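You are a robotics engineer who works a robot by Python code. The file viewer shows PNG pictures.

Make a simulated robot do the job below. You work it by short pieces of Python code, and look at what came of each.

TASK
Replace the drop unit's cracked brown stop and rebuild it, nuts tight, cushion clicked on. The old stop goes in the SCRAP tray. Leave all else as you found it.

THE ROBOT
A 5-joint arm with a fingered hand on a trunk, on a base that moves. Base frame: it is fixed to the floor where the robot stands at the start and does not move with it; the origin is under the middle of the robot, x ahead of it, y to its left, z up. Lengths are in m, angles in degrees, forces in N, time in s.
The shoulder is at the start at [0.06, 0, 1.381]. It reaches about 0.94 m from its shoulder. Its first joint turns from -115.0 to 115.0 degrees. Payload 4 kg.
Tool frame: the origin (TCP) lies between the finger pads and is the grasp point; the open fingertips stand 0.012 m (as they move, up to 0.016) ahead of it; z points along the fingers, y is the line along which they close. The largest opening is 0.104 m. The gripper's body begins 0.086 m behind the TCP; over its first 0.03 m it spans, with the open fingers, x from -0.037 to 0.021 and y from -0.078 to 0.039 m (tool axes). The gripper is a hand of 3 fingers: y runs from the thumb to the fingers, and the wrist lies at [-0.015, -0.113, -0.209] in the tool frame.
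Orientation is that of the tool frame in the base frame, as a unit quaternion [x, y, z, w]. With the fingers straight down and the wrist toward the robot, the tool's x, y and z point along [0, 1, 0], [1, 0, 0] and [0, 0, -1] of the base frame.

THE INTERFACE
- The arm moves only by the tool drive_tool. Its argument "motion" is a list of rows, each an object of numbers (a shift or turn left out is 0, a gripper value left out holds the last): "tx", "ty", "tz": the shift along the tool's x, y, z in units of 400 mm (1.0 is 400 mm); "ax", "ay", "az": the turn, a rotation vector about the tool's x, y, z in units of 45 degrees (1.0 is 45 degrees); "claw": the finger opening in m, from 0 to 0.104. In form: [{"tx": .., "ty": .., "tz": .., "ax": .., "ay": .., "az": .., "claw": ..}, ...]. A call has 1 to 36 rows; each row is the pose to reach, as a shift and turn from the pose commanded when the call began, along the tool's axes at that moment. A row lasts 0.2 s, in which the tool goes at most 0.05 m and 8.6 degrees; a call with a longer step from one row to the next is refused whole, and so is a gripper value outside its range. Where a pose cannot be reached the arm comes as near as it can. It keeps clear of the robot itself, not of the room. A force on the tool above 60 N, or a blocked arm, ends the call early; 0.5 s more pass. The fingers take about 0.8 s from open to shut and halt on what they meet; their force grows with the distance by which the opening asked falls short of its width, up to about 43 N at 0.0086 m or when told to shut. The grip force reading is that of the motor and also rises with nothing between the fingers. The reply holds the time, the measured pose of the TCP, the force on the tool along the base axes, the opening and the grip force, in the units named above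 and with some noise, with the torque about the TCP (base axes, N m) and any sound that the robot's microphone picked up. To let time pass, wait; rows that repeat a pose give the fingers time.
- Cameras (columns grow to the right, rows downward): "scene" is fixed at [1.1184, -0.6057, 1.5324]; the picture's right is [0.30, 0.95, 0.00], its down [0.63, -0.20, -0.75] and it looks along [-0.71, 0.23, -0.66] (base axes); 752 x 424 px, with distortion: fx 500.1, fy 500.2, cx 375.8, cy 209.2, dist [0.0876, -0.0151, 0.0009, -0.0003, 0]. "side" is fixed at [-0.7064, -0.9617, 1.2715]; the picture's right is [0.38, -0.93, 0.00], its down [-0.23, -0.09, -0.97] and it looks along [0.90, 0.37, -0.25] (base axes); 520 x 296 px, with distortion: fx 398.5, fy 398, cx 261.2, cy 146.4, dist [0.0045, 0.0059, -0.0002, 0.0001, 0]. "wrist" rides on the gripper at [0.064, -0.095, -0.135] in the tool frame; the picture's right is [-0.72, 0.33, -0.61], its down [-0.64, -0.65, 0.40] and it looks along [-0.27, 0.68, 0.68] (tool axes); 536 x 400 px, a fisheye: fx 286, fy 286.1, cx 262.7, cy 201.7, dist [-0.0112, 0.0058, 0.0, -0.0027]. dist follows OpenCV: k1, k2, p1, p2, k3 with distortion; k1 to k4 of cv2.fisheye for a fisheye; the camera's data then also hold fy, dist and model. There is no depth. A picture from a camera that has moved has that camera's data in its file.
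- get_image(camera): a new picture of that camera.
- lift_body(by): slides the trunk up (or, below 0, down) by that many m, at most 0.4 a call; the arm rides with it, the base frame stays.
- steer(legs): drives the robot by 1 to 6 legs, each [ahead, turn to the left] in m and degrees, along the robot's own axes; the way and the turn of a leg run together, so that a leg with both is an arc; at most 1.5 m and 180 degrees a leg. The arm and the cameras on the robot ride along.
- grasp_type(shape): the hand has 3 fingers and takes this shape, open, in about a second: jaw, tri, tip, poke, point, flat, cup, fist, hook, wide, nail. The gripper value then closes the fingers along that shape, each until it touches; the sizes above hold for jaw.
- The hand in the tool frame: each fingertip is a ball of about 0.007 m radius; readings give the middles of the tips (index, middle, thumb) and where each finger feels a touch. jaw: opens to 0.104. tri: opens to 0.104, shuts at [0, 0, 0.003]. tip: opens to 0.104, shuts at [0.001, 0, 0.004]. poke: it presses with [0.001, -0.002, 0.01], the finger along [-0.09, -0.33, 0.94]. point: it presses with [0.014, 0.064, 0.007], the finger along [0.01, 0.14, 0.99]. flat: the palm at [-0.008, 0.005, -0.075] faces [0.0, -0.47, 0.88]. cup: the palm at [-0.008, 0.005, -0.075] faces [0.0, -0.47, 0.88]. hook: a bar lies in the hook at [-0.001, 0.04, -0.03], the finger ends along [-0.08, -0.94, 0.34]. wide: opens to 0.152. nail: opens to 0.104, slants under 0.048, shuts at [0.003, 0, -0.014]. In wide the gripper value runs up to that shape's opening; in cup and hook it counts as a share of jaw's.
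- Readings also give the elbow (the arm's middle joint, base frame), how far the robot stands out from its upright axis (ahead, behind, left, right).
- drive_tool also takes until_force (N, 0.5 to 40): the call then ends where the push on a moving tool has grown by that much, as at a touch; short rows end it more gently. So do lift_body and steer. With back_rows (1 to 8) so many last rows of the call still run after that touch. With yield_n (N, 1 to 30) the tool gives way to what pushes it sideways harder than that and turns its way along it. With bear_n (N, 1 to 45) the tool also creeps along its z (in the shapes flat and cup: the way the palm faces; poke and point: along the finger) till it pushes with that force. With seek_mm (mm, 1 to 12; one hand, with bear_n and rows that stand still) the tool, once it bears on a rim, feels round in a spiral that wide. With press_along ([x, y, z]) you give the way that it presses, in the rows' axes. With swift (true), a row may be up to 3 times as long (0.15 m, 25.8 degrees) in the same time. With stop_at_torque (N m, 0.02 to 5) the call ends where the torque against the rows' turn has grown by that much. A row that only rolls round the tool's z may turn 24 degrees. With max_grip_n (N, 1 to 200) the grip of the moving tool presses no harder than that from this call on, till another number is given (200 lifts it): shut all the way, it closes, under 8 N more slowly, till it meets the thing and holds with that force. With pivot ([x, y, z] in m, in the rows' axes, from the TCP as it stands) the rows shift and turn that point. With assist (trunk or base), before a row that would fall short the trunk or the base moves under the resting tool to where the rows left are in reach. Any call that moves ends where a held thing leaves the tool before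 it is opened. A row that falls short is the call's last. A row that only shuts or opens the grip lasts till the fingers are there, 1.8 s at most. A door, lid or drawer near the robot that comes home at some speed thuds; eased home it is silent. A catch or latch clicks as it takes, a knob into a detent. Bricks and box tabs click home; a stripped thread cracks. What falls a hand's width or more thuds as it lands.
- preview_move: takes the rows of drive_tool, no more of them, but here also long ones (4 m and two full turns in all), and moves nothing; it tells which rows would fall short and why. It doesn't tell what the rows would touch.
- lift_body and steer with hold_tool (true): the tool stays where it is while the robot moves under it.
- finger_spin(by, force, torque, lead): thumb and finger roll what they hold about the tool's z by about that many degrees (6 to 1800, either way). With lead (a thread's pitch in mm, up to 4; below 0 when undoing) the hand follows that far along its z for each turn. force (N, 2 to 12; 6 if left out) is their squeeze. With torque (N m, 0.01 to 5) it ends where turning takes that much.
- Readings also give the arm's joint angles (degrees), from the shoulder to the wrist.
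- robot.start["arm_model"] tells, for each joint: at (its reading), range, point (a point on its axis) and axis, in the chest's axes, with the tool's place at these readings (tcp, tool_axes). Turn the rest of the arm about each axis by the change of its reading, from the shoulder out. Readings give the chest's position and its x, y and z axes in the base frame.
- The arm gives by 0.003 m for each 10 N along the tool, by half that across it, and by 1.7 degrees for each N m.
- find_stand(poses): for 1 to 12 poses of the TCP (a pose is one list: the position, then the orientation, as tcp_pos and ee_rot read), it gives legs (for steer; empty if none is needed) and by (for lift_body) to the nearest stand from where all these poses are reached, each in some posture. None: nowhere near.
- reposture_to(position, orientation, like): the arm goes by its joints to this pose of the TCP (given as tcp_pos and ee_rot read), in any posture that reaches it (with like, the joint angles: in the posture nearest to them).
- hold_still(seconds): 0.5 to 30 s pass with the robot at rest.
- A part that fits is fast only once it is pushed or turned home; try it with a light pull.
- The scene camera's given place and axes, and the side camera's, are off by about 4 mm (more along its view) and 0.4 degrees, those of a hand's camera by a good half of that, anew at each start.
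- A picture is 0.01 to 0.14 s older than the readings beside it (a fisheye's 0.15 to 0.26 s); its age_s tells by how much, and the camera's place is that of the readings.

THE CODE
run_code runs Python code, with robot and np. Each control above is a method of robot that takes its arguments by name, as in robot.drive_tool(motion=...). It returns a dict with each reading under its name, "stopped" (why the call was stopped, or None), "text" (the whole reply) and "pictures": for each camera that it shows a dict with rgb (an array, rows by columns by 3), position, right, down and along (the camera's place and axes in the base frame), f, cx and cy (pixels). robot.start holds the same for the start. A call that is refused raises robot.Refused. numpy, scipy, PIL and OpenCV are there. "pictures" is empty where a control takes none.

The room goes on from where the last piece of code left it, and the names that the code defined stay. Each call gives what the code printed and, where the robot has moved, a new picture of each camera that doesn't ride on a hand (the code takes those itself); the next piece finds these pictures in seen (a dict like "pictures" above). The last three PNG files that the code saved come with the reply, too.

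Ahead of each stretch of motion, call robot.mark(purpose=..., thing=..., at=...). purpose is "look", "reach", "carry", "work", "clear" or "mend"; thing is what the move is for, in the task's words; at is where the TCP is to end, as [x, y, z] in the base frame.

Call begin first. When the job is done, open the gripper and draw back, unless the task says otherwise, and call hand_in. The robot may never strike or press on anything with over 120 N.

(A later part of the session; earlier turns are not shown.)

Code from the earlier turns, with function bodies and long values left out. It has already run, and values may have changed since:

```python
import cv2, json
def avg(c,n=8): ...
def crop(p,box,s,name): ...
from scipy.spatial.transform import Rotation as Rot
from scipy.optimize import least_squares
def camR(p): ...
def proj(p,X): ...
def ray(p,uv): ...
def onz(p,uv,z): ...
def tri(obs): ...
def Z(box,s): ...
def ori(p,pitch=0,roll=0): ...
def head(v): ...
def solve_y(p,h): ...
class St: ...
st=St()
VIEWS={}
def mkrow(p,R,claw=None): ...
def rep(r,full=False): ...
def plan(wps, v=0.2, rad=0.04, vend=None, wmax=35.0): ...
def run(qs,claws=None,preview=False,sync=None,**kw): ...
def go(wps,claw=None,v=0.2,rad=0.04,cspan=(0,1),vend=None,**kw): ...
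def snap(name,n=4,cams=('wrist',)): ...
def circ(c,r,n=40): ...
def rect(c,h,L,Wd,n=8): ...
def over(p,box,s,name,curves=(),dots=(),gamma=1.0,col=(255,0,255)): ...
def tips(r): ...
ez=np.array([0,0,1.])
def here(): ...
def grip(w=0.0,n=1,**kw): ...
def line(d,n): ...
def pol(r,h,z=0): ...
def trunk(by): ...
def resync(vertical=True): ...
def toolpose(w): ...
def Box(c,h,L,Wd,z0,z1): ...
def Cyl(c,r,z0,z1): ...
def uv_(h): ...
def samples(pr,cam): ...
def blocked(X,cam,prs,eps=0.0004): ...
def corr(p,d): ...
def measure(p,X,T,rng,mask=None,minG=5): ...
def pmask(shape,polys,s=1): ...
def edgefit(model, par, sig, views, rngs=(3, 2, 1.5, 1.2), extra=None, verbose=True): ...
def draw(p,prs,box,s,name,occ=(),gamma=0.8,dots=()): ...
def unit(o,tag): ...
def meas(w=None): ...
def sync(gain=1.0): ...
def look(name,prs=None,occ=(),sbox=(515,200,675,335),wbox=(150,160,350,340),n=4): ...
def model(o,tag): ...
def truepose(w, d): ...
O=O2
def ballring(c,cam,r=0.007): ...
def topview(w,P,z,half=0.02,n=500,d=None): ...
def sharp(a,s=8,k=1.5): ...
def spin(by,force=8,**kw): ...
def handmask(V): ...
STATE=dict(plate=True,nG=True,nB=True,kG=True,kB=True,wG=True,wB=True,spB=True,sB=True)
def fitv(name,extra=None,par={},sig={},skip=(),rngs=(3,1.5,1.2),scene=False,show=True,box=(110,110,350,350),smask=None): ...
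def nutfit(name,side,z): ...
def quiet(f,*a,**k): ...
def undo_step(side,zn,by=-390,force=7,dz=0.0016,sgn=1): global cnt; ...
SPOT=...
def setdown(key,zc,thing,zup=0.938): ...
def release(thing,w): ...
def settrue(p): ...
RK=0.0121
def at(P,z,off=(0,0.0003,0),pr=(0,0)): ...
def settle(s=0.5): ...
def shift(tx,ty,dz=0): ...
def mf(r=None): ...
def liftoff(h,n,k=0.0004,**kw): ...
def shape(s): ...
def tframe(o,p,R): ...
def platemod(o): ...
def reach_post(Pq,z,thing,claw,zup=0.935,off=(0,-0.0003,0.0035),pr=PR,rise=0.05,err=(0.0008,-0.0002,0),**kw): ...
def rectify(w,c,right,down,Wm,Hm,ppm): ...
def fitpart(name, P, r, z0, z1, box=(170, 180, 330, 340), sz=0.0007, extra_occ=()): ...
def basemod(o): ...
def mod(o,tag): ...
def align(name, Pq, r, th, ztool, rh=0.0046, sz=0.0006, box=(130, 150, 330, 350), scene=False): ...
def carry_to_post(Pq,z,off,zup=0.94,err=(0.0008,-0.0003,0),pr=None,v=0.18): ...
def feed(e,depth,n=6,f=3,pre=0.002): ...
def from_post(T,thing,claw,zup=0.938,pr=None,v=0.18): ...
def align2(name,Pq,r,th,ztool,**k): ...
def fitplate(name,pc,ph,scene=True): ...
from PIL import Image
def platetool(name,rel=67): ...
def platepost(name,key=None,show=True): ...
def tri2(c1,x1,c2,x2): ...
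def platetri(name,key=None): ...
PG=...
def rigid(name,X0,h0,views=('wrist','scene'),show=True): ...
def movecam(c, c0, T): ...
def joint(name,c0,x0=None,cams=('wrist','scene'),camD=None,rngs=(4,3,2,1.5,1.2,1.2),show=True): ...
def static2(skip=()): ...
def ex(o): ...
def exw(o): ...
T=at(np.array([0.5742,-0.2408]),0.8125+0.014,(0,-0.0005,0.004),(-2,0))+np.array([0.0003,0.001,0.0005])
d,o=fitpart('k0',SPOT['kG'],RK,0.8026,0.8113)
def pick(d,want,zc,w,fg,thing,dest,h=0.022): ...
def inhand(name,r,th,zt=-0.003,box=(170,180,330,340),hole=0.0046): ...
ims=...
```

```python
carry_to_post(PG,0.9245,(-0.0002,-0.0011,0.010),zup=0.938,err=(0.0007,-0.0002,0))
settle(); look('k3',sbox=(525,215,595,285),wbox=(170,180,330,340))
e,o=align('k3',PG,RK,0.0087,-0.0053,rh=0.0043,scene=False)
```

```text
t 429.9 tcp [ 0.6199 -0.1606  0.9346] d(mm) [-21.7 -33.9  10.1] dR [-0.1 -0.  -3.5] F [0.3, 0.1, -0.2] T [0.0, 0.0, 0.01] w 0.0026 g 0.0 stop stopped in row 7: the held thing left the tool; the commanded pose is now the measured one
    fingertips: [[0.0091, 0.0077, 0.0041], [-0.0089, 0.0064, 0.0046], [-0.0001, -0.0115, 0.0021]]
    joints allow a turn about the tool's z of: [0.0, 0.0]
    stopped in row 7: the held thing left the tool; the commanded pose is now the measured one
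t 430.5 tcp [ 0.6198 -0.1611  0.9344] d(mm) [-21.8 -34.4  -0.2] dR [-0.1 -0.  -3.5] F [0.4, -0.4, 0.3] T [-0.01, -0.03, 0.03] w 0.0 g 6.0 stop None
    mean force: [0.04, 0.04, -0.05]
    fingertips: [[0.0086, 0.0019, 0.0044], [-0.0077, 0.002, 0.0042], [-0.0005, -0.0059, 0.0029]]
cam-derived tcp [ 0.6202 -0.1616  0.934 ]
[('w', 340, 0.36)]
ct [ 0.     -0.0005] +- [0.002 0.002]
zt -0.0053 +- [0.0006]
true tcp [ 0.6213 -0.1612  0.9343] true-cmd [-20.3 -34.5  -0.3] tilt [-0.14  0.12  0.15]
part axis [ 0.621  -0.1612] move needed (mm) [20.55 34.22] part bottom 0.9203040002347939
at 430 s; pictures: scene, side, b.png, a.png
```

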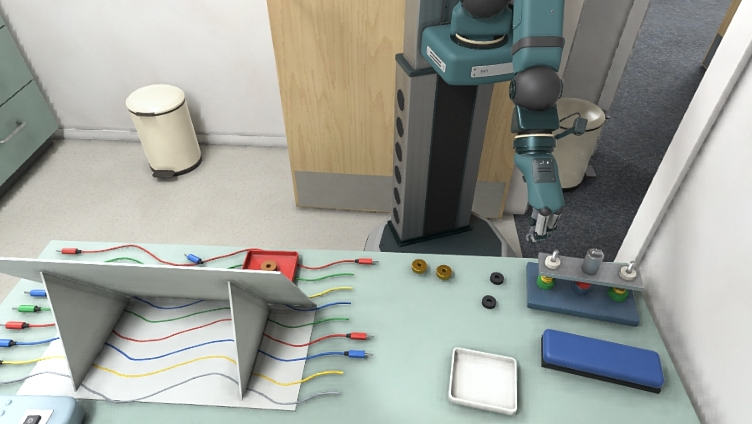

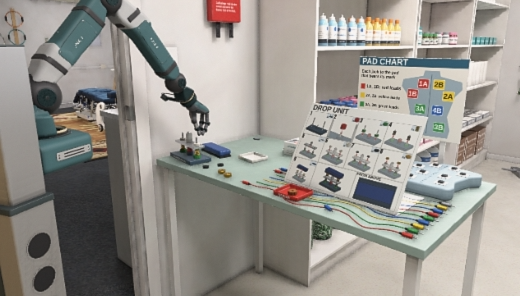

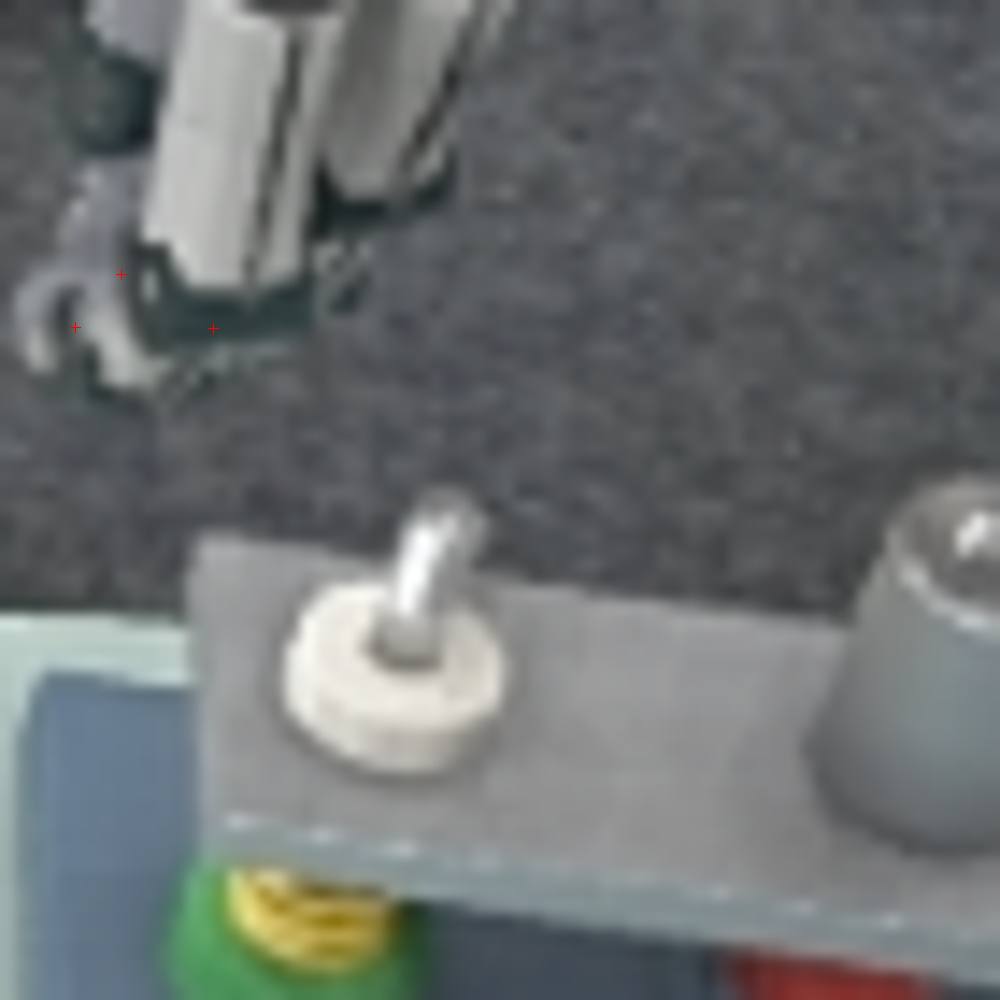

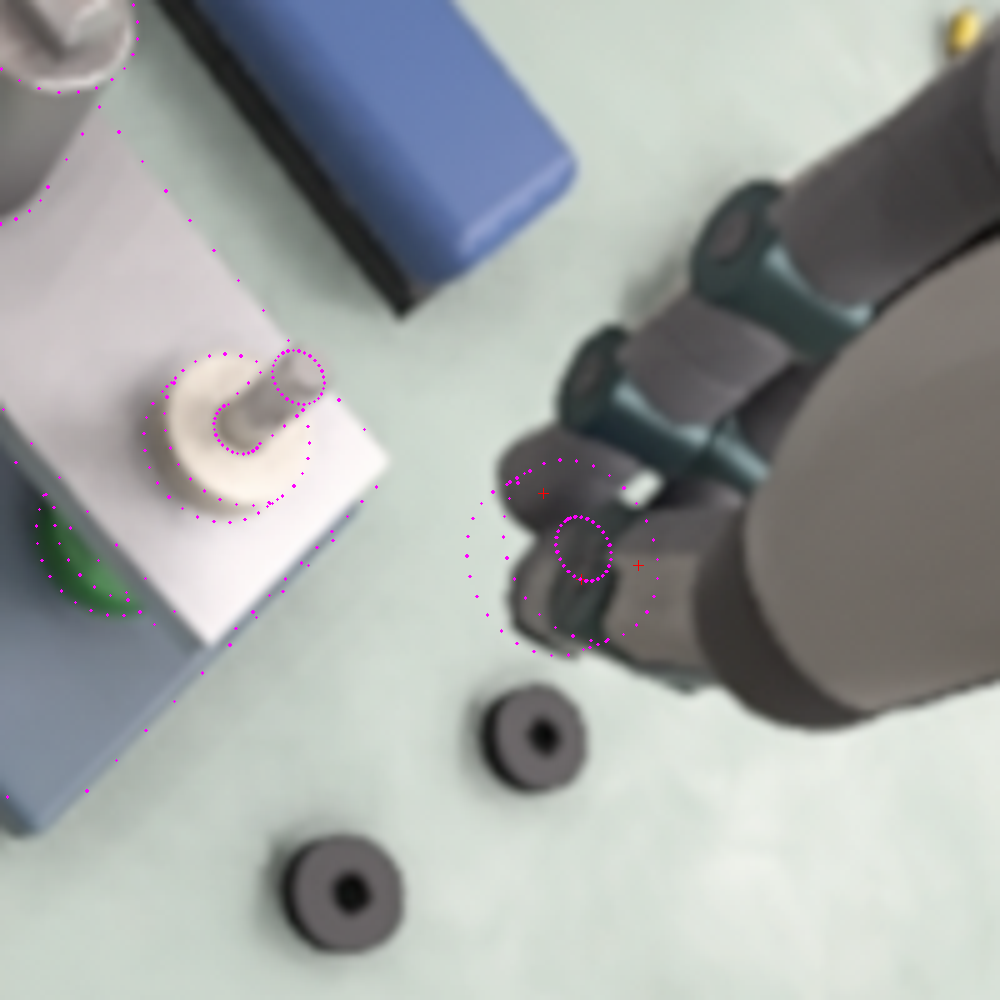

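```python
settrue([0.6199,-0.1606,0.9346]); print(st.pr)
V=VIEWS['k3']; cv_=V['fit']['camv']
def ringat(V,P0,camv=np.zeros(6),r=RK,th=0.0087):
    def mod(o,t): return [Cyl(o['c'],r,0.8026,0.8026+th),Cyl(o['c'],0.0043,0.8026+th,0.8028+th)],[]
    o=edgefit(mod,dict(c=np.array(P0[:2]),camW=O['camW']+camv,camS=O['camS']),dict(c=.006),[(V['wrist'],['camW'],handmask(V),'w'),(V['scene'],['camS'],None,'s')],rngs=(5,3,2,1.2))
    return o['c'],mod(o,0)[0]
s=corr(V['scene'],O['camS'])
def hit(c,uv,z):
    f=lambda x:(proj(c,np.array([[x[0],x[1],z]]))[0]-uv); return least_squares(f,[0.62,-0.2]).x
c0=hit(s,np.array([489,300.5]),0.8113); print(c0)
cG,m1=ringat(V,c0,cv_); cB,m2=ringat(V,SPOT['kB'],cv_)
draw(s,m1+m2,(460,255,540,325),12,'b.png'); draw(corr(V['wrist'],O['camW']+cv_),m1+m2,(170,260,270,340),10,'a.png')
SPOT['kG']=np.r_[cG,0]; SPOT['kB']=np.r_[cB,0]
```

```text
[-2.  0.]
[ 0.6406 -0.2363]
[('w', 111, 0.33), ('s', 68, 0.66)]
c [ 0.6373 -0.2336] +- [0.0001 0.0002]
[('w', 112, 0.24), ('s', 76, 0.68)]
c [ 0.5924 -0.1936] +- [0.0001 0.0001]
at 430 s; pictures: b.png, a.png
```

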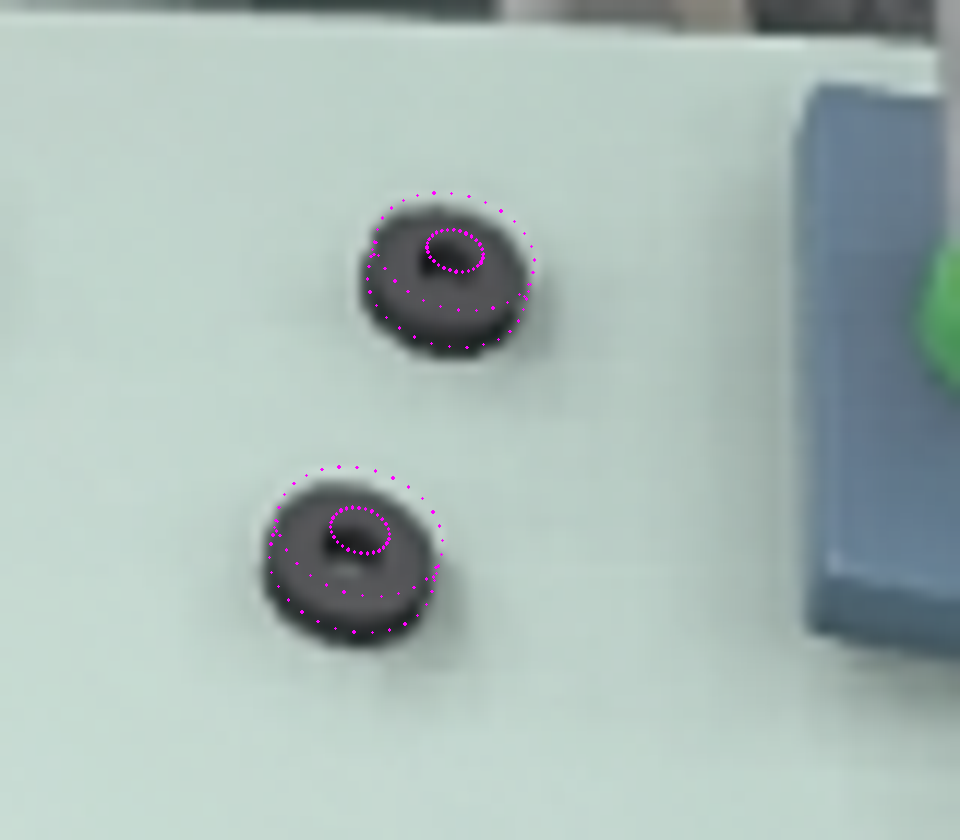

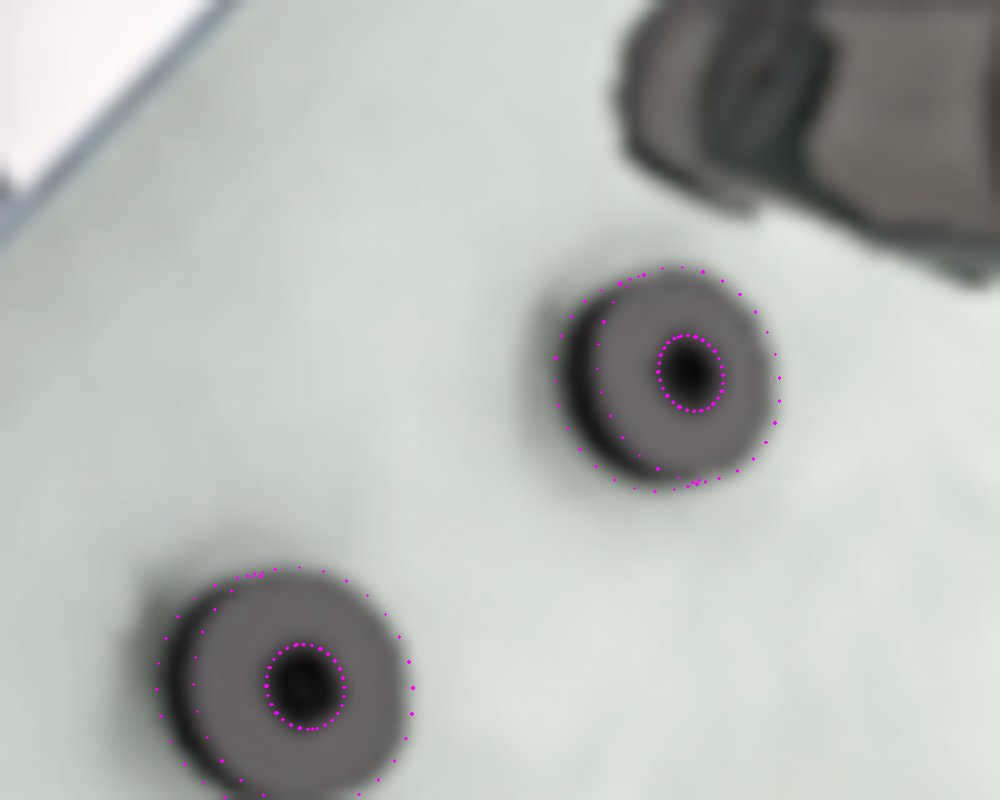

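```python
T=np.r_[0.6383,-0.2343,0.826]
robot.mark(purpose='mend',thing='black ring',at=[T[0],T[1],0.805])
shape('nail')
go([(np.r_[T[:2],0.89],(0,0)),(T,(0,0))],claw=0.035,cspan=(0,0.6),v=0.16,rad=0.04)
settle(); snap('k4',4,cams=('wrist','scene','side'))
d,o=fitpart('k4',T,RK,0.801,0.8092,sz=0.001)
draw(corr(VIEWS['k4']['scene'],O['camS']),[],(440,235,540,320),10,'b.png')
Image.fromarray(cv2.resize(np.clip(VIEWS['k4']['side']['rgb'],0,255).astype(np.uint8)[125:185,190:250],None,fx=12,fy=12,interpolation=cv2.INTER_CUBIC)).save('c.png')
```

```text
t 431.4 tcp [ 0.6199 -0.1609  0.9343] d(mm) [ 0.  -0.3 -0.3] dR [-0.1 -0.   0.2] F [0.1, -0.3, -0.2] T [0.0, 0.01, -0.01] w 0.0963 g 0.0 stop None
    fingertips: [[0.0005, 0.0551, 0.0027], [-0.009, -0.0047, -0.0445], [0.0008, -0.0561, 0.0026]]
t 433.4 tcp [ 0.6387 -0.2344  0.8264] d(mm) [ 0.4 -0.1  0.4] dR [-0.3 -0.   0.2] F [-0.1, -0.6, 0.5] T [0.01, -0.02, 0.0] w 0.0377 g 1.5 stop None
    fingertips: [[0.0018, 0.0249, -0.014], [-0.0092, -0.0032, -0.0476], [0.0011, -0.0263, -0.0155]]
    joints allow a turn about the tool's z of: [0.0, 0.0]
t 433.9 tcp [ 0.6388 -0.2343  0.8266] d(mm) [0.5 0.  0.6] dR [-0.3 -0.   0.2] F [1.1, -0.8, -0.4] T [0.02, 0.0, 0.01] w 0.035 g 0.1 stop None
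    mean force: [-0.15, -0.28, 0.02]
    fingertips: [[0.0017, 0.0247, -0.0131], [-0.0093, -0.0043, -0.047], [0.0012, -0.0259, -0.0149]]
[('w', 35, 0.17)]
c [ 0.6386 -0.2348] +- [0.0004 0.0005]
dz 0.00029206312290321117 +- [0.0008]
cam tcp [ 0.6397 -0.2336  0.8267] part in tool (mm) [-1.55 -0.58]
at 434 s; pictures: scene, side, a.png, b.png, c.png
```

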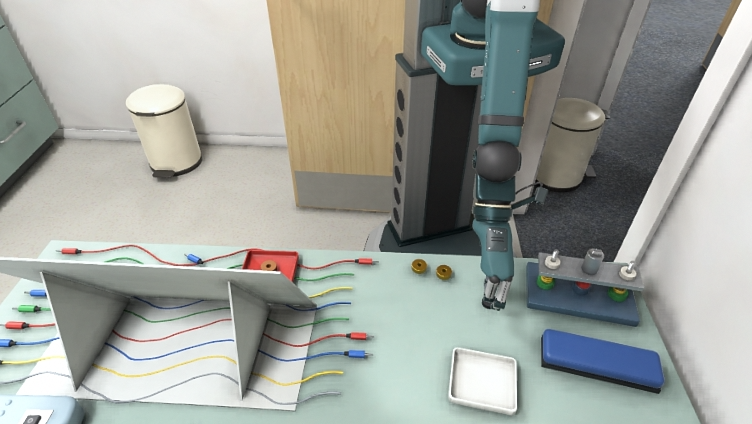

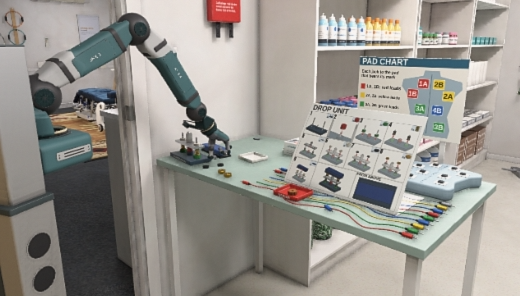

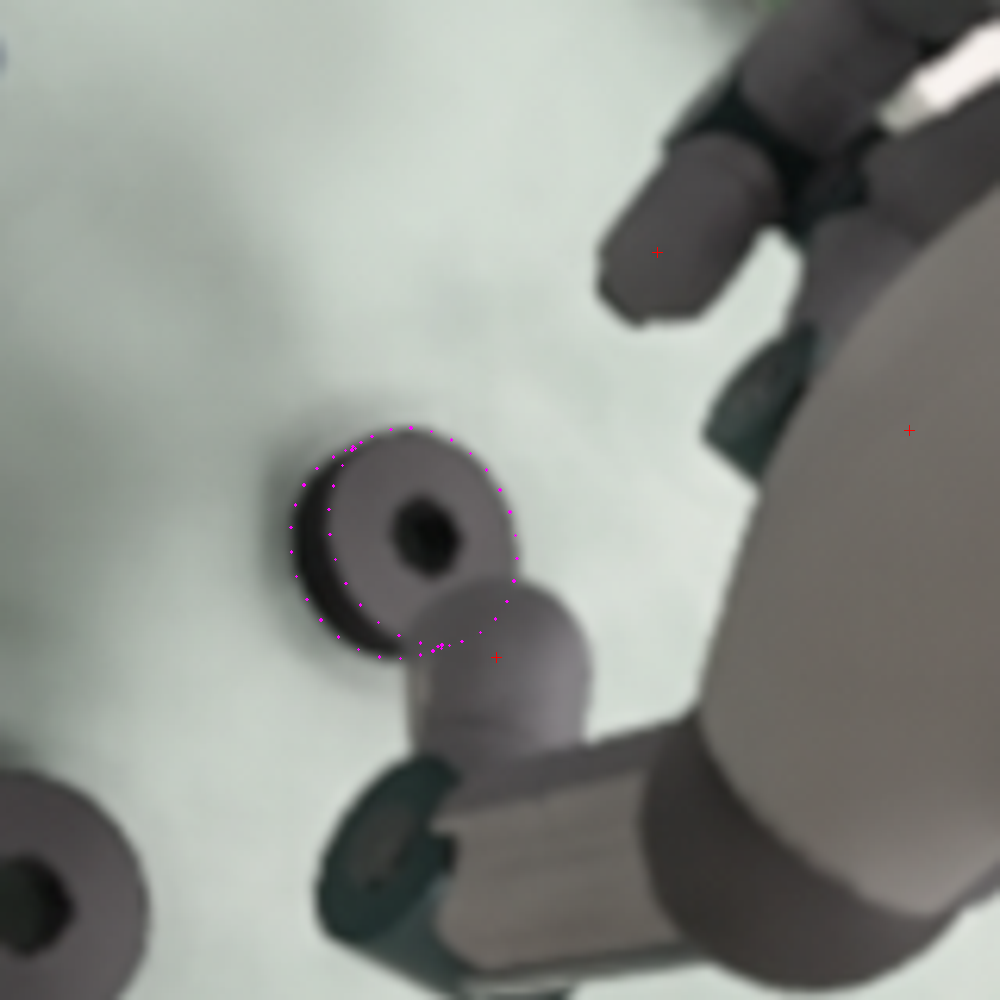

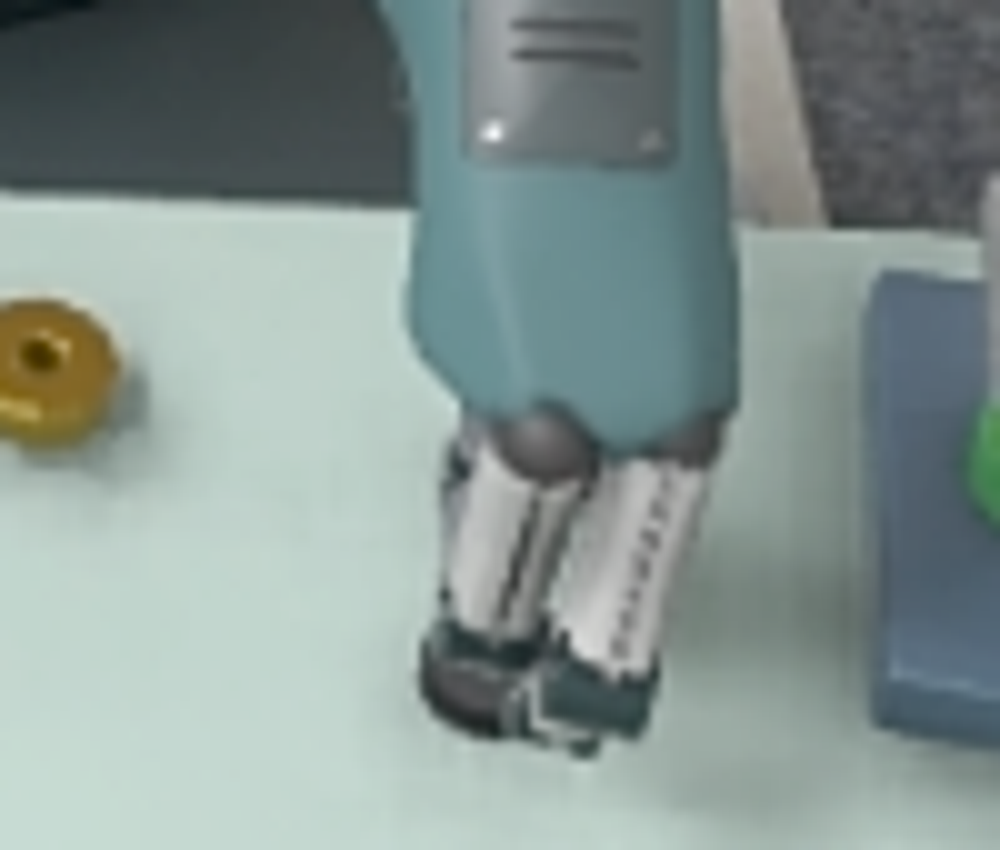

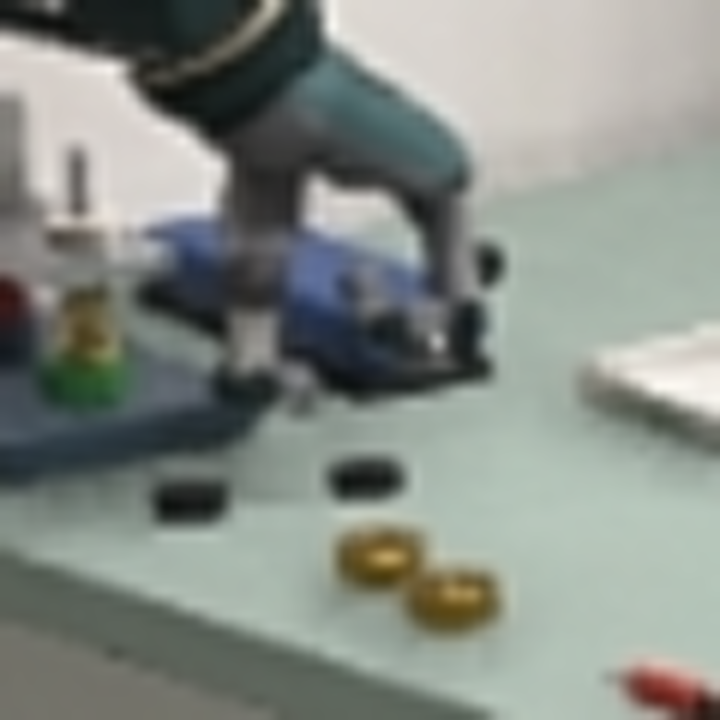

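```python
def nailpick(d,want,thing,dest,zc=0.7955,w=0.035,fg=5):
    e=np.array(d[:2])-np.array(want); q=shift(e[0],e[1],zc+0.005-st.p[2]); q0=here(); dq=q-q0
    run([q0+dq*[1,1,0.45,0,0],q0+dq*[1,1,0.85,0,0],q],[w]*3)
    r=run(line([0,0,-0.009],4),until_force=2.5)
    r=grip(0,max_grip_n=fg,bear_n=3); print('F',mf())
    robot.mark(purpose='carry',thing=thing,at=list(map(float,dest)))
    return run(line([0,0,0.024],3))
nailpick(d,(0.0018,-0.0005),'black ring',[PG[0],PG[1],0.879])
look('k5',sbox=(440,235,540,320),wbox=(170,160,330,320))
```

```text
t 434.9 tcp [ 0.6375 -0.2377  0.7995] d(mm) [ 0.6 -0.4 -1. ] dR [-0.1 -0.1 -0.1] F [-0.1, 0.4, -0.1] T [0.03, 0.03, 0.01] w 0.0349 g 0.0 stop None
    fingertips: [[0.0017, 0.0247, -0.0131], [-0.0093, -0.0043, -0.047], [0.0009, -0.0248, -0.0147]]
    joints allow a turn about the tool's z of: [0.0, 0.0]
t 436.5 tcp [ 0.6371 -0.2378  0.7938] d(mm) [ 0.2 -0.5  2.3] dR [-0.1 -0.1 -0.1] F [0.7, -0.3, 0.9] T [0.02, 0.0, -0.01] w 0.035 g 0.1 stop stopped in row 4: the force on the tool changed by as much as was asked; the commanded pose now lies on the row's line, as far along as the tool got
    fingertips: [[0.0021, 0.0249, -0.0144], [-0.0093, -0.0043, -0.047], [0.0009, -0.0248, -0.0147]]
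    touch: [[0.0046, 0.0212, -0.0064], -, -]
    joints allow a turn about the tool's z of: [0.0, 0.0]
    stopped in row 4: the force on the tool changed by as much as was asked; the commanded pose now lies on the row's line, as far along as the tool got
t 438.4 tcp [ 0.6365 -0.2392  0.793 ] d(mm) [-0.4 -1.9 -0.8] dR [-0.2 -0.1  0.1] F [-0.8, -0.1, 3.6] T [0.06, -0.02, 0.0] w 0.0193 g 5.0 stop None
    fingertips: [[0.0034, 0.0157, -0.0137], [-0.0096, -0.0034, -0.0553], [0.0023, -0.0191, -0.0148]]
    touch: [[0.0026, 0.0124, -0.0092], -, [0.0024, -0.0143, -0.0132]]
    joints allow a turn about the tool's z of: [0.0, 0.0]
F [-0.8 -0.1  3.6]
t 439.5 tcp [ 0.6379 -0.2372  0.8163] d(mm) [ 1.   0.1 -0.7] dR [-0.1 -0.1  0.1] F [-0.2, -0.7, 0.4] T [-0.02, -0.01, 0.01] w 0.0189 g 5.1 stop None
    fingertips: [[0.0034, 0.0157, -0.0137], [-0.0083, -0.004, -0.0579], [0.0023, -0.0191, -0.0148]]
    touch: [[0.001, 0.0108, -0.0116], -, [0.0033, -0.013, -0.0148]]
    joints allow a turn about the tool's z of: [0.0, 0.0]
cam-derived tcp [ 0.638  -0.2366  0.8155]
at 440 s; pictures: scene, side, a.png, b.png
```

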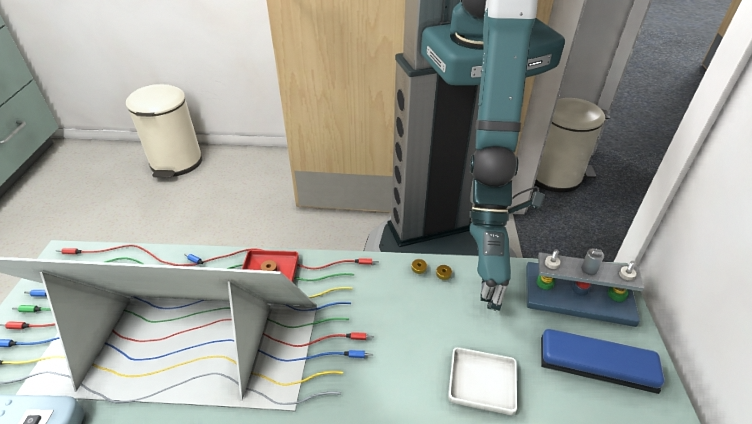

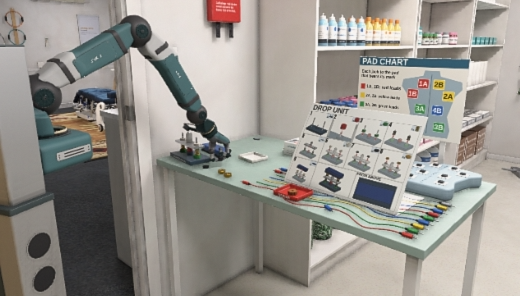

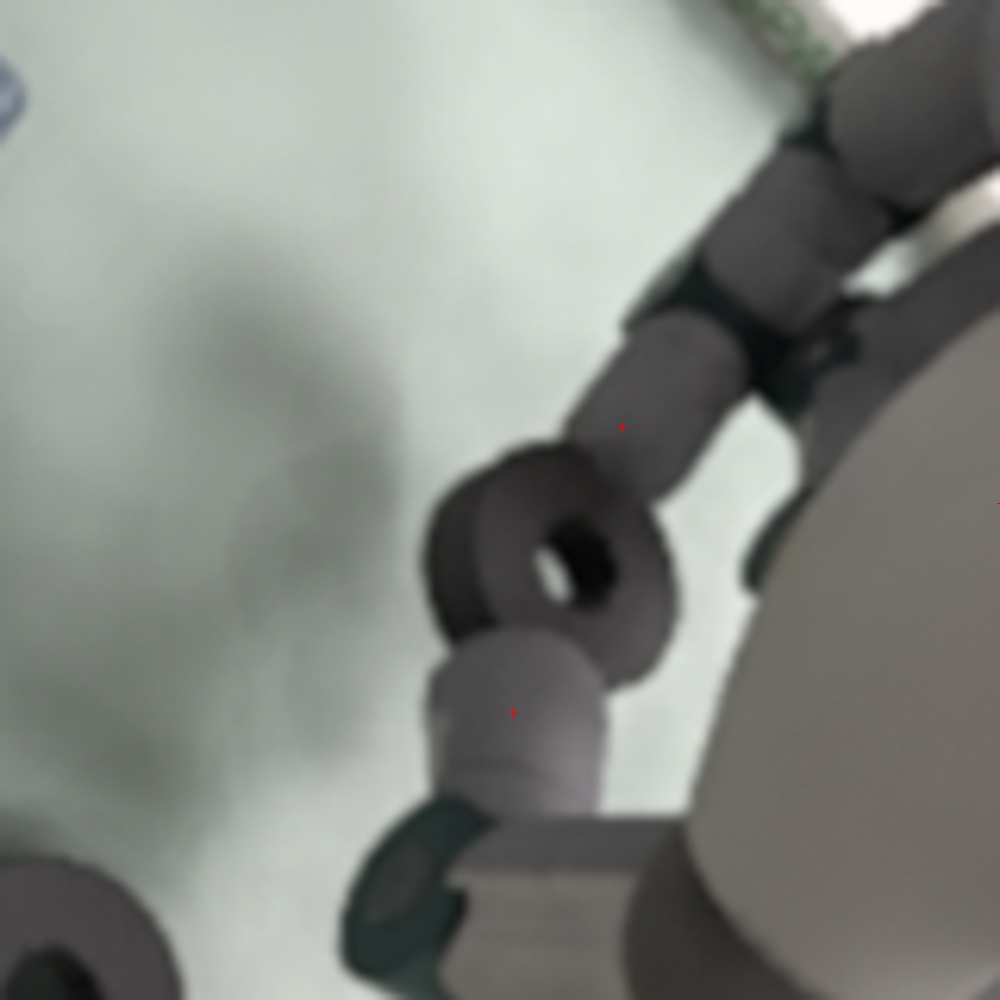

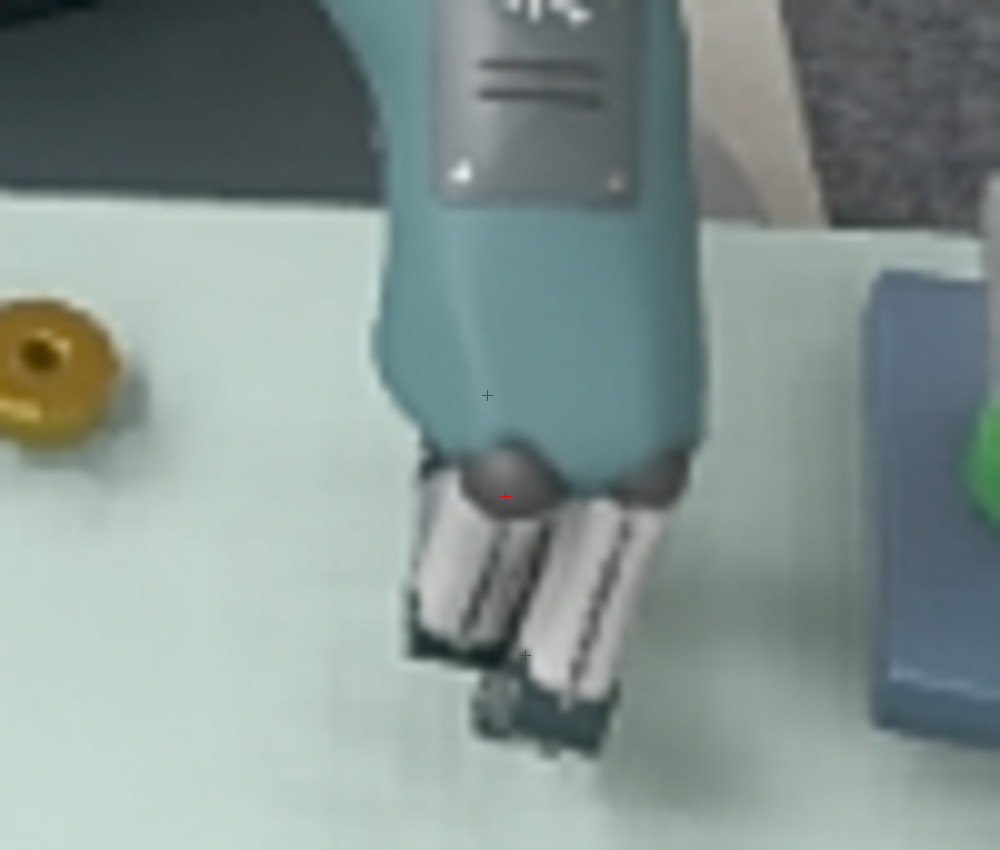

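```python
_hm=handmask
def handmask(V):
    if V['r']['shape']!='nail': return _hm(V)
    w=V['wrist']; p,R=toolpose(w); c=corr(w,O['camW']); U=proj(c,p+R.apply(np.array(V['r']['fingertips']))); m=np.zeros((400,536),np.uint8); I=lambda a:tuple(int(round(x)) for x in a)
    cv2.line(m,I(U[0]+[3,-3]),I(U[0]+[30,-42]),1,21)
    cv2.line(m,I(U[2]+[0,1]),I(U[2]+[-2,25]),1,33); cv2.line(m,I(U[2]+[-14,32]),(290,310),1,40)
    cv2.fillPoly(m,[np.array([(268,295),(278,285),(284,250),(290,225),(300,190),(330,140),(360,132),(536,180),(536,400),(437,400),(434,360),(372,290),(305,330),(275,328),(258,305)],np.int32)],1)
    return m
def inhand2(name,r,th,top,hole=0.0044,box=(190,200,310,320),rngs=(4,3,2,1.2,1.2),sz=0.002,free=True):
    V=VIEWS[name]; w=V['wrist']; p,R=toolpose(w); c0=p+R.apply(top); cw=corr(w,O['camW']); hm=handmask(V)
    prs=[Cyl(c0,r,c0[2]-th,c0[2]),Cyl(c0,hole,c0[2],c0[2]+0.0002)]; sg=np.array([.003,.003,sz,.12,.12]); x=np.zeros(5)
    cam=lambda x:movecam(cw,c0,np.r_[x*sg,0])
    for rng in rngs:
        c=cam(x); L=[samples(pr,c['position']) for pr in prs]; X=np.vstack([l[0] for l in L]); T=np.vstack([l[1] for l in L])
        U,N,ok,g=measure(c,X,T,rng,hm,minG=3); ok&=~blocked(X,c['position'],prs); wt=np.minimum(1,g[ok]/12)
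        def res(x):
            e=((proj(cam(x),X[ok])-U[ok])*N[ok]).sum(1); return np.r_[wt*np.sign(e)*np.sqrt(np.log1p((e/.4)**2))*.6,x]
        sol=least_squares(res,x,max_nfev=20); x=sol.x
    y=x*sg; sd=np.sqrt(np.diag(np.linalg.inv(sol.jac.T@sol.jac)))*sg; n=Rot.from_rotvec(np.r_[y[3:],0]).apply(ez); t=R.inv().apply(c0+y[:3]-p); nt=R.inv().apply(n)
    print(name,ok.sum(),'top in tool',(t*1000).round(2),'normal in tool',np.degrees(nt[:2]).round(1),'bottom',((t-nt*th)*1000).round(2),'sd',(sd[:3]*1000).round(2),np.degrees(sd[3:]).round(1))
    draw(cam(x),prs,box,1000/(box[2]-box[0]),'a.png'); return t,nt
inhand2('r4',RK,0.0085,[0,-0.001,0.001]); inhand2('r6',RK,0.0085,[0,-0.001,0.001])
t,nt=inhand2('k5',RK,0.0085,[0.002,-0.001,-0.0165])
```

```text
r4 46 top in tool [-0.4  -1.29  1.49] normal in tool [ 0.3 -0.4] bottom [-0.45 -1.23  9.99] sd [0.96 0.92 1.51] [1.4 2.4]
r6 48 top in tool [-0.51 -0.68  1.69] normal in tool [-1.6  0.6] bottom [-0.27 -0.77 10.19] sd [1.1  0.73 1.5 ] [1.5 2.4]
k5 83 top in tool [  3.11  -3.08 -16.25] normal in tool [ 0.8 -2. ] bottom [ 2.99 -2.79 -7.76] sd [0.51 0.79 1.01] [1.4 1.9]
at 440 s; pictures: a.png
```

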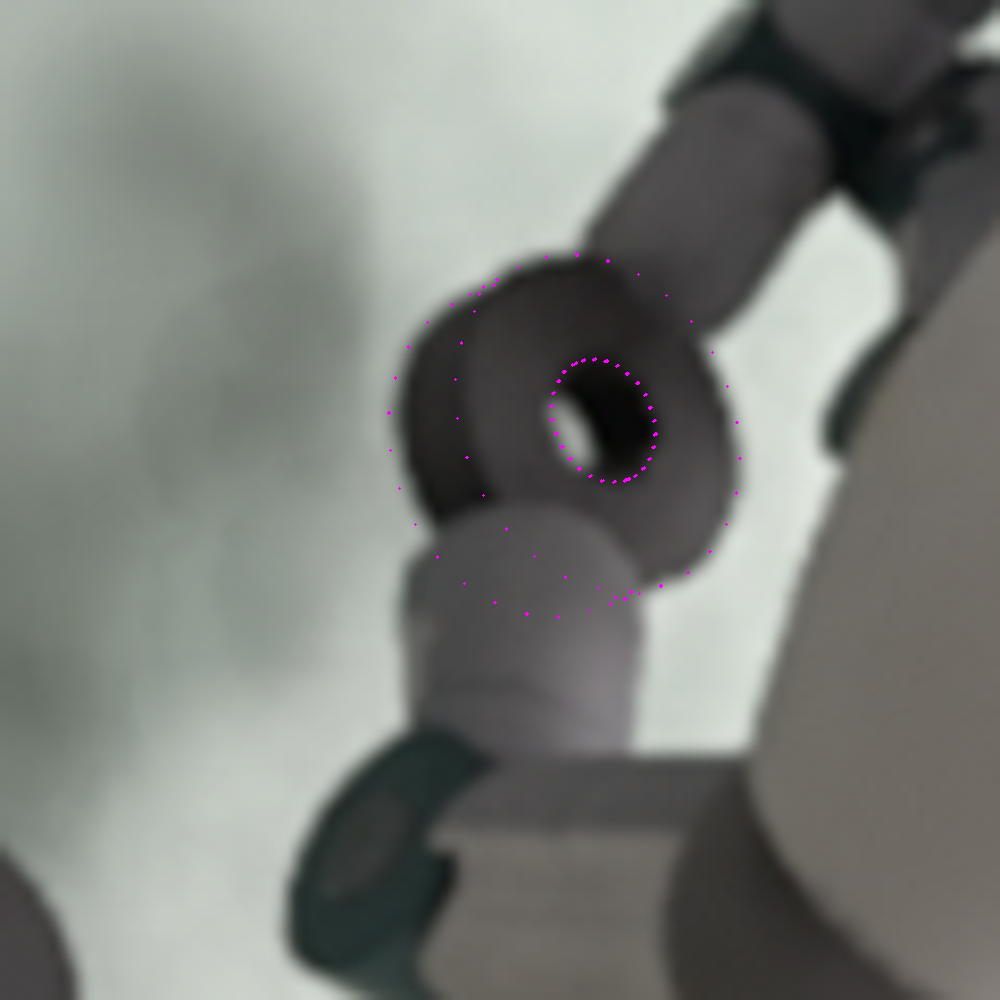

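```python
carry_to_post(PG,0.9035,(0.0027,-0.0022,-0.008),zup=0.918,err=(0.0007,-0.0002,0),v=0.16)
if not st.r['stopped']:
    settle(); look('k6',sbox=(525,215,595,285),wbox=(170,180,330,340))
    t,nt=inhand2('k6',RK,0.0083,[0.003,-0.003,-0.016],sz=0.0005)
    o=fitv('k6',box=(130,150,330,350),skip=('nG',))
    p,R=VIEWS['k6']['true']; b=p+R.apply(t-nt*0.0083); print('ring bottom',b,'need',(PG-b)[:2]*1000)
```

```text
t 441.6 tcp [ 0.6428 -0.1307  0.8989] d(mm) [ 0.5 -0.8 -4.6] dR [-0.2  0.1  0.2] F [0.8, -0.7, 0.2] T [0.0, 0.02, 0.01] w 0.0188 g 4.9 stop None
    fingertips: [[0.0034, 0.0157, -0.0137], [-0.009, -0.0028, -0.0571], [0.0011, -0.019, -0.0149]]
    touch: [[0.0004, 0.0108, -0.0109], -, [0.0028, -0.0126, -0.0144]]
    joints allow a turn about the tool's z of: [0.0, 0.0]
t 442.1 tcp [ 0.6429 -0.1307  0.899 ] d(mm) [ 0.6 -0.8 -4.5] dR [-0.2  0.1  0.2] F [0.8, -0.5, -0.4] T [-0.01, 0.0, -0.01] w 0.0188 g 5.3 stop None
    mean force: [0.43, -0.35, -0.25]
    fingertips: [[0.0034, 0.0154, -0.0141], [-0.009, -0.0028, -0.0571], [0.0011, -0.019, -0.0149]]
    touch: [[0.0012, 0.0102, -0.0113], -, [0.003, -0.013, -0.014]]
cam-derived tcp [ 0.6425 -0.1298  0.8993]
k6 90 top in tool [  2.2   -2.78 -16.09] normal in tool [-2.1  2.7] bottom [ 2.51 -3.17 -7.81] sd [0.29 0.31 0.45] [1.1 1.6]
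[('w', 289, 0.42)]
true tcp [ 0.643  -0.1304  0.8993] true-cmd [ 0.7 -0.5 -4.2] tilt [-0.22  0.06  0.14]
post G in tool (mm) [ 3.01 -2.27]
ring bottom [ 0.6405 -0.1272  0.9071] need [0.9846 0.2374]
at 442 s; pictures: scene, side, b.png, a.png
```

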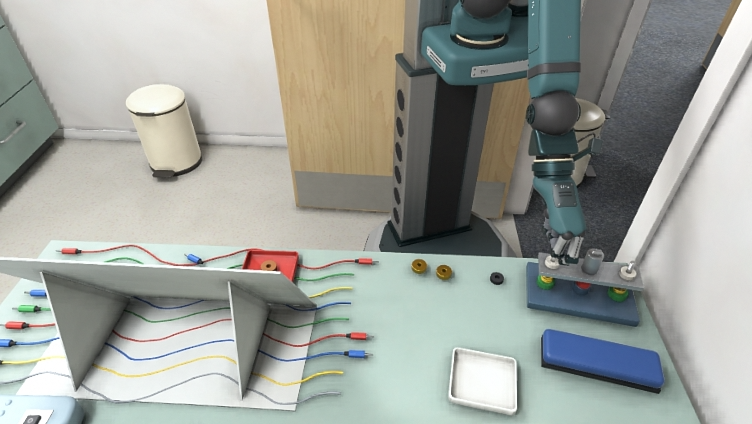

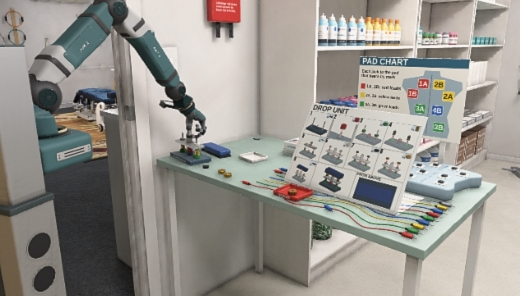

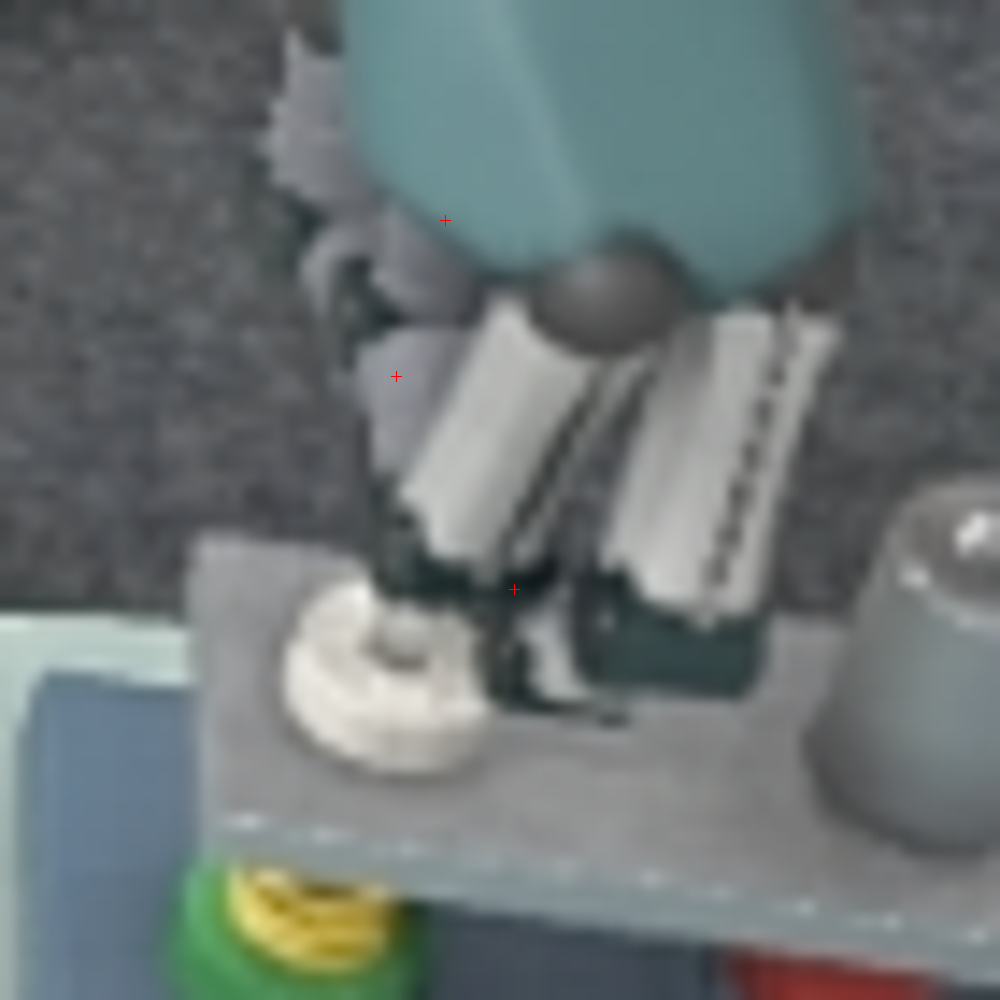

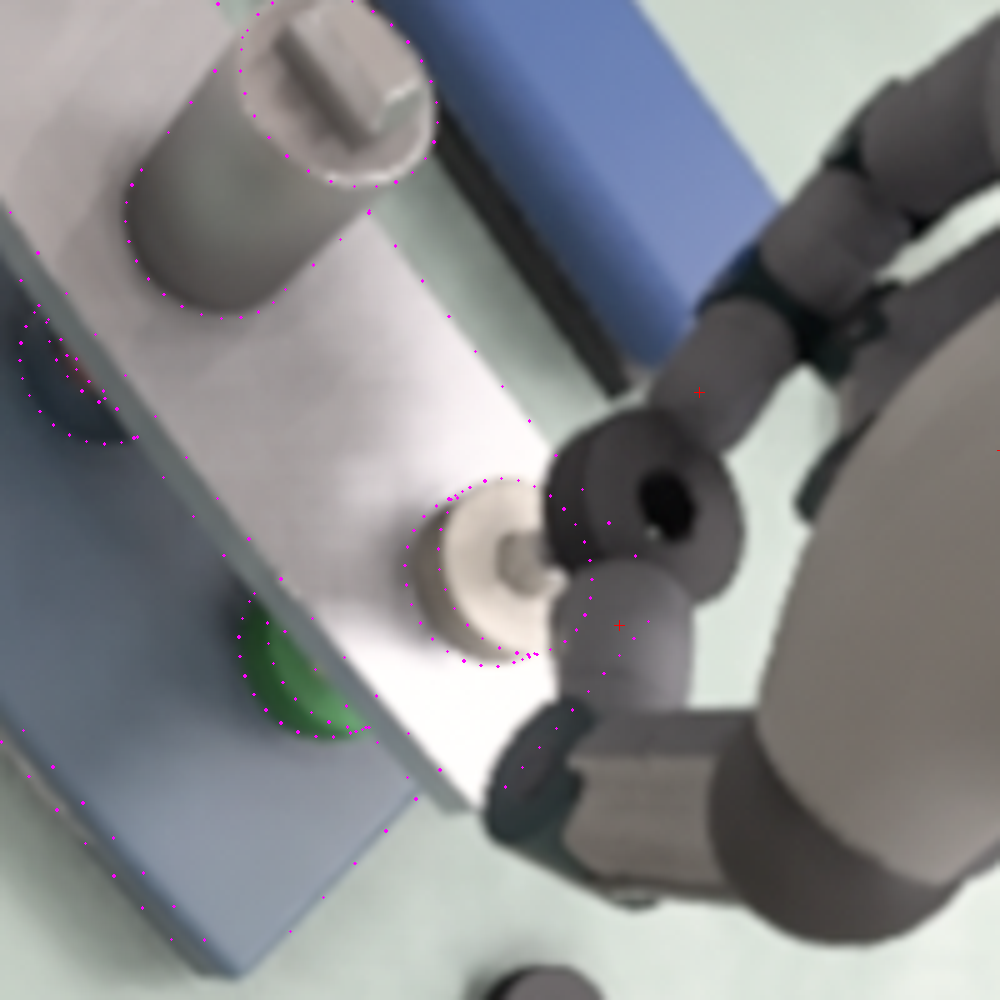

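```python
settrue(st.p+[0.0005,-0.0004,-0.004])
run([here()+np.r_[0.0003,0.0002,-0.0005,0,0]])
r=run(line([0,0,-0.0265],7),until_force=2.5)
settle(); look('k7',sbox=(525,215,595,285),wbox=(170,180,330,340))
t,nt=inhand2('k7',RK,0.0083,[0.003,-0.003,-0.016],sz=0.0005)
o=fitv('k7',box=(130,150,330,350),skip=('nG','wG'))
p,R=VIEWS['k7']['true']; b=p+R.apply(t-nt*0.0083); print('ring bottom',b,'need',(PG-b)[:2]*1000)
```

```text
t 442.6 tcp [ 0.6436 -0.1305  0.8988] d(mm) [ 0.5 -0.4 -0.2] dR [-0.2  0.1  0.2] F [0.1, -0.1, -0.7] T [0.01, 0.05, -0.01] w 0.0188 g 5.0 stop None
    fingertips: [[0.0034, 0.0154, -0.0141], [-0.009, -0.0028, -0.0571], [0.0011, -0.019, -0.0149]]
    touch: [[0.0002, 0.0096, -0.0104], -, [0.0032, -0.0126, -0.0142]]
    joints allow a turn about the tool's z of: [0.0, 0.0]
t 444.0 tcp [ 0.6419 -0.1302  0.8907] d(mm) [-1.2 -0.1 18.2] dR [-0.2  0.1  0.2] F [0.7, -0.3, 0.5] T [-0.01, 0.03, -0.01] w 0.0187 g 5.2 stop stopped in row 4: the force on the tool changed by as much as was asked; the commanded pose now lies on the row's line, as far along as the tool got
    fingertips: [[0.0029, 0.0161, -0.0134], [-0.009, -0.0028, -0.0571], [0.0011, -0.019, -0.0149]]
    touch: [[0.0009, 0.0113, -0.0108], -, [0.0031, -0.014, -0.0134]]
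    joints allow a turn about the tool's z of: [0.0, 0.0]
    stopped in row 4: the force on the tool changed by as much as was asked; the commanded pose now lies on the row's line, as far along as the tool got
t 444.5 tcp [ 0.6419 -0.1302  0.8907] d(mm) [-1.2 -0.1  0. ] dR [-0.2  0.1  0.2] F [0.0, -0.4, 0.0] T [-0.02, 0.0, -0.02] w 0.0187 g 5.1 stop None
    mean force: [0.17, -0.11, -0.2]
    fingertips: [[0.0029, 0.0161, -0.0134], [-0.009, -0.0028, -0.0571], [0.0011, -0.019, -0.0149]]
    touch: [[0.0009, 0.0112, -0.0107], -, [0.003, -0.0128, -0.0127]]
cam-derived tcp [ 0.6423 -0.1301  0.8912]
k7 84 top in tool [  2.    -2.73 -15.99] normal in tool [-2.7 -0.6] bottom [ 2.39 -2.64 -7.7 ] sd [0.3  0.31 0.46] [1.4 1.8]
[('w', 258, 0.41)]
true tcp [ 0.643  -0.1301  0.8909] true-cmd [-0.1 -0.   0.2] tilt [-0.19  0.1   0.2 ]
post G in tool (mm) [ 2.73 -2.21]
ring bottom [ 0.641  -0.1271  0.8986] need [0.4878 0.2012]
at 445 s; pictures: scene, side, b.png, a.png
```

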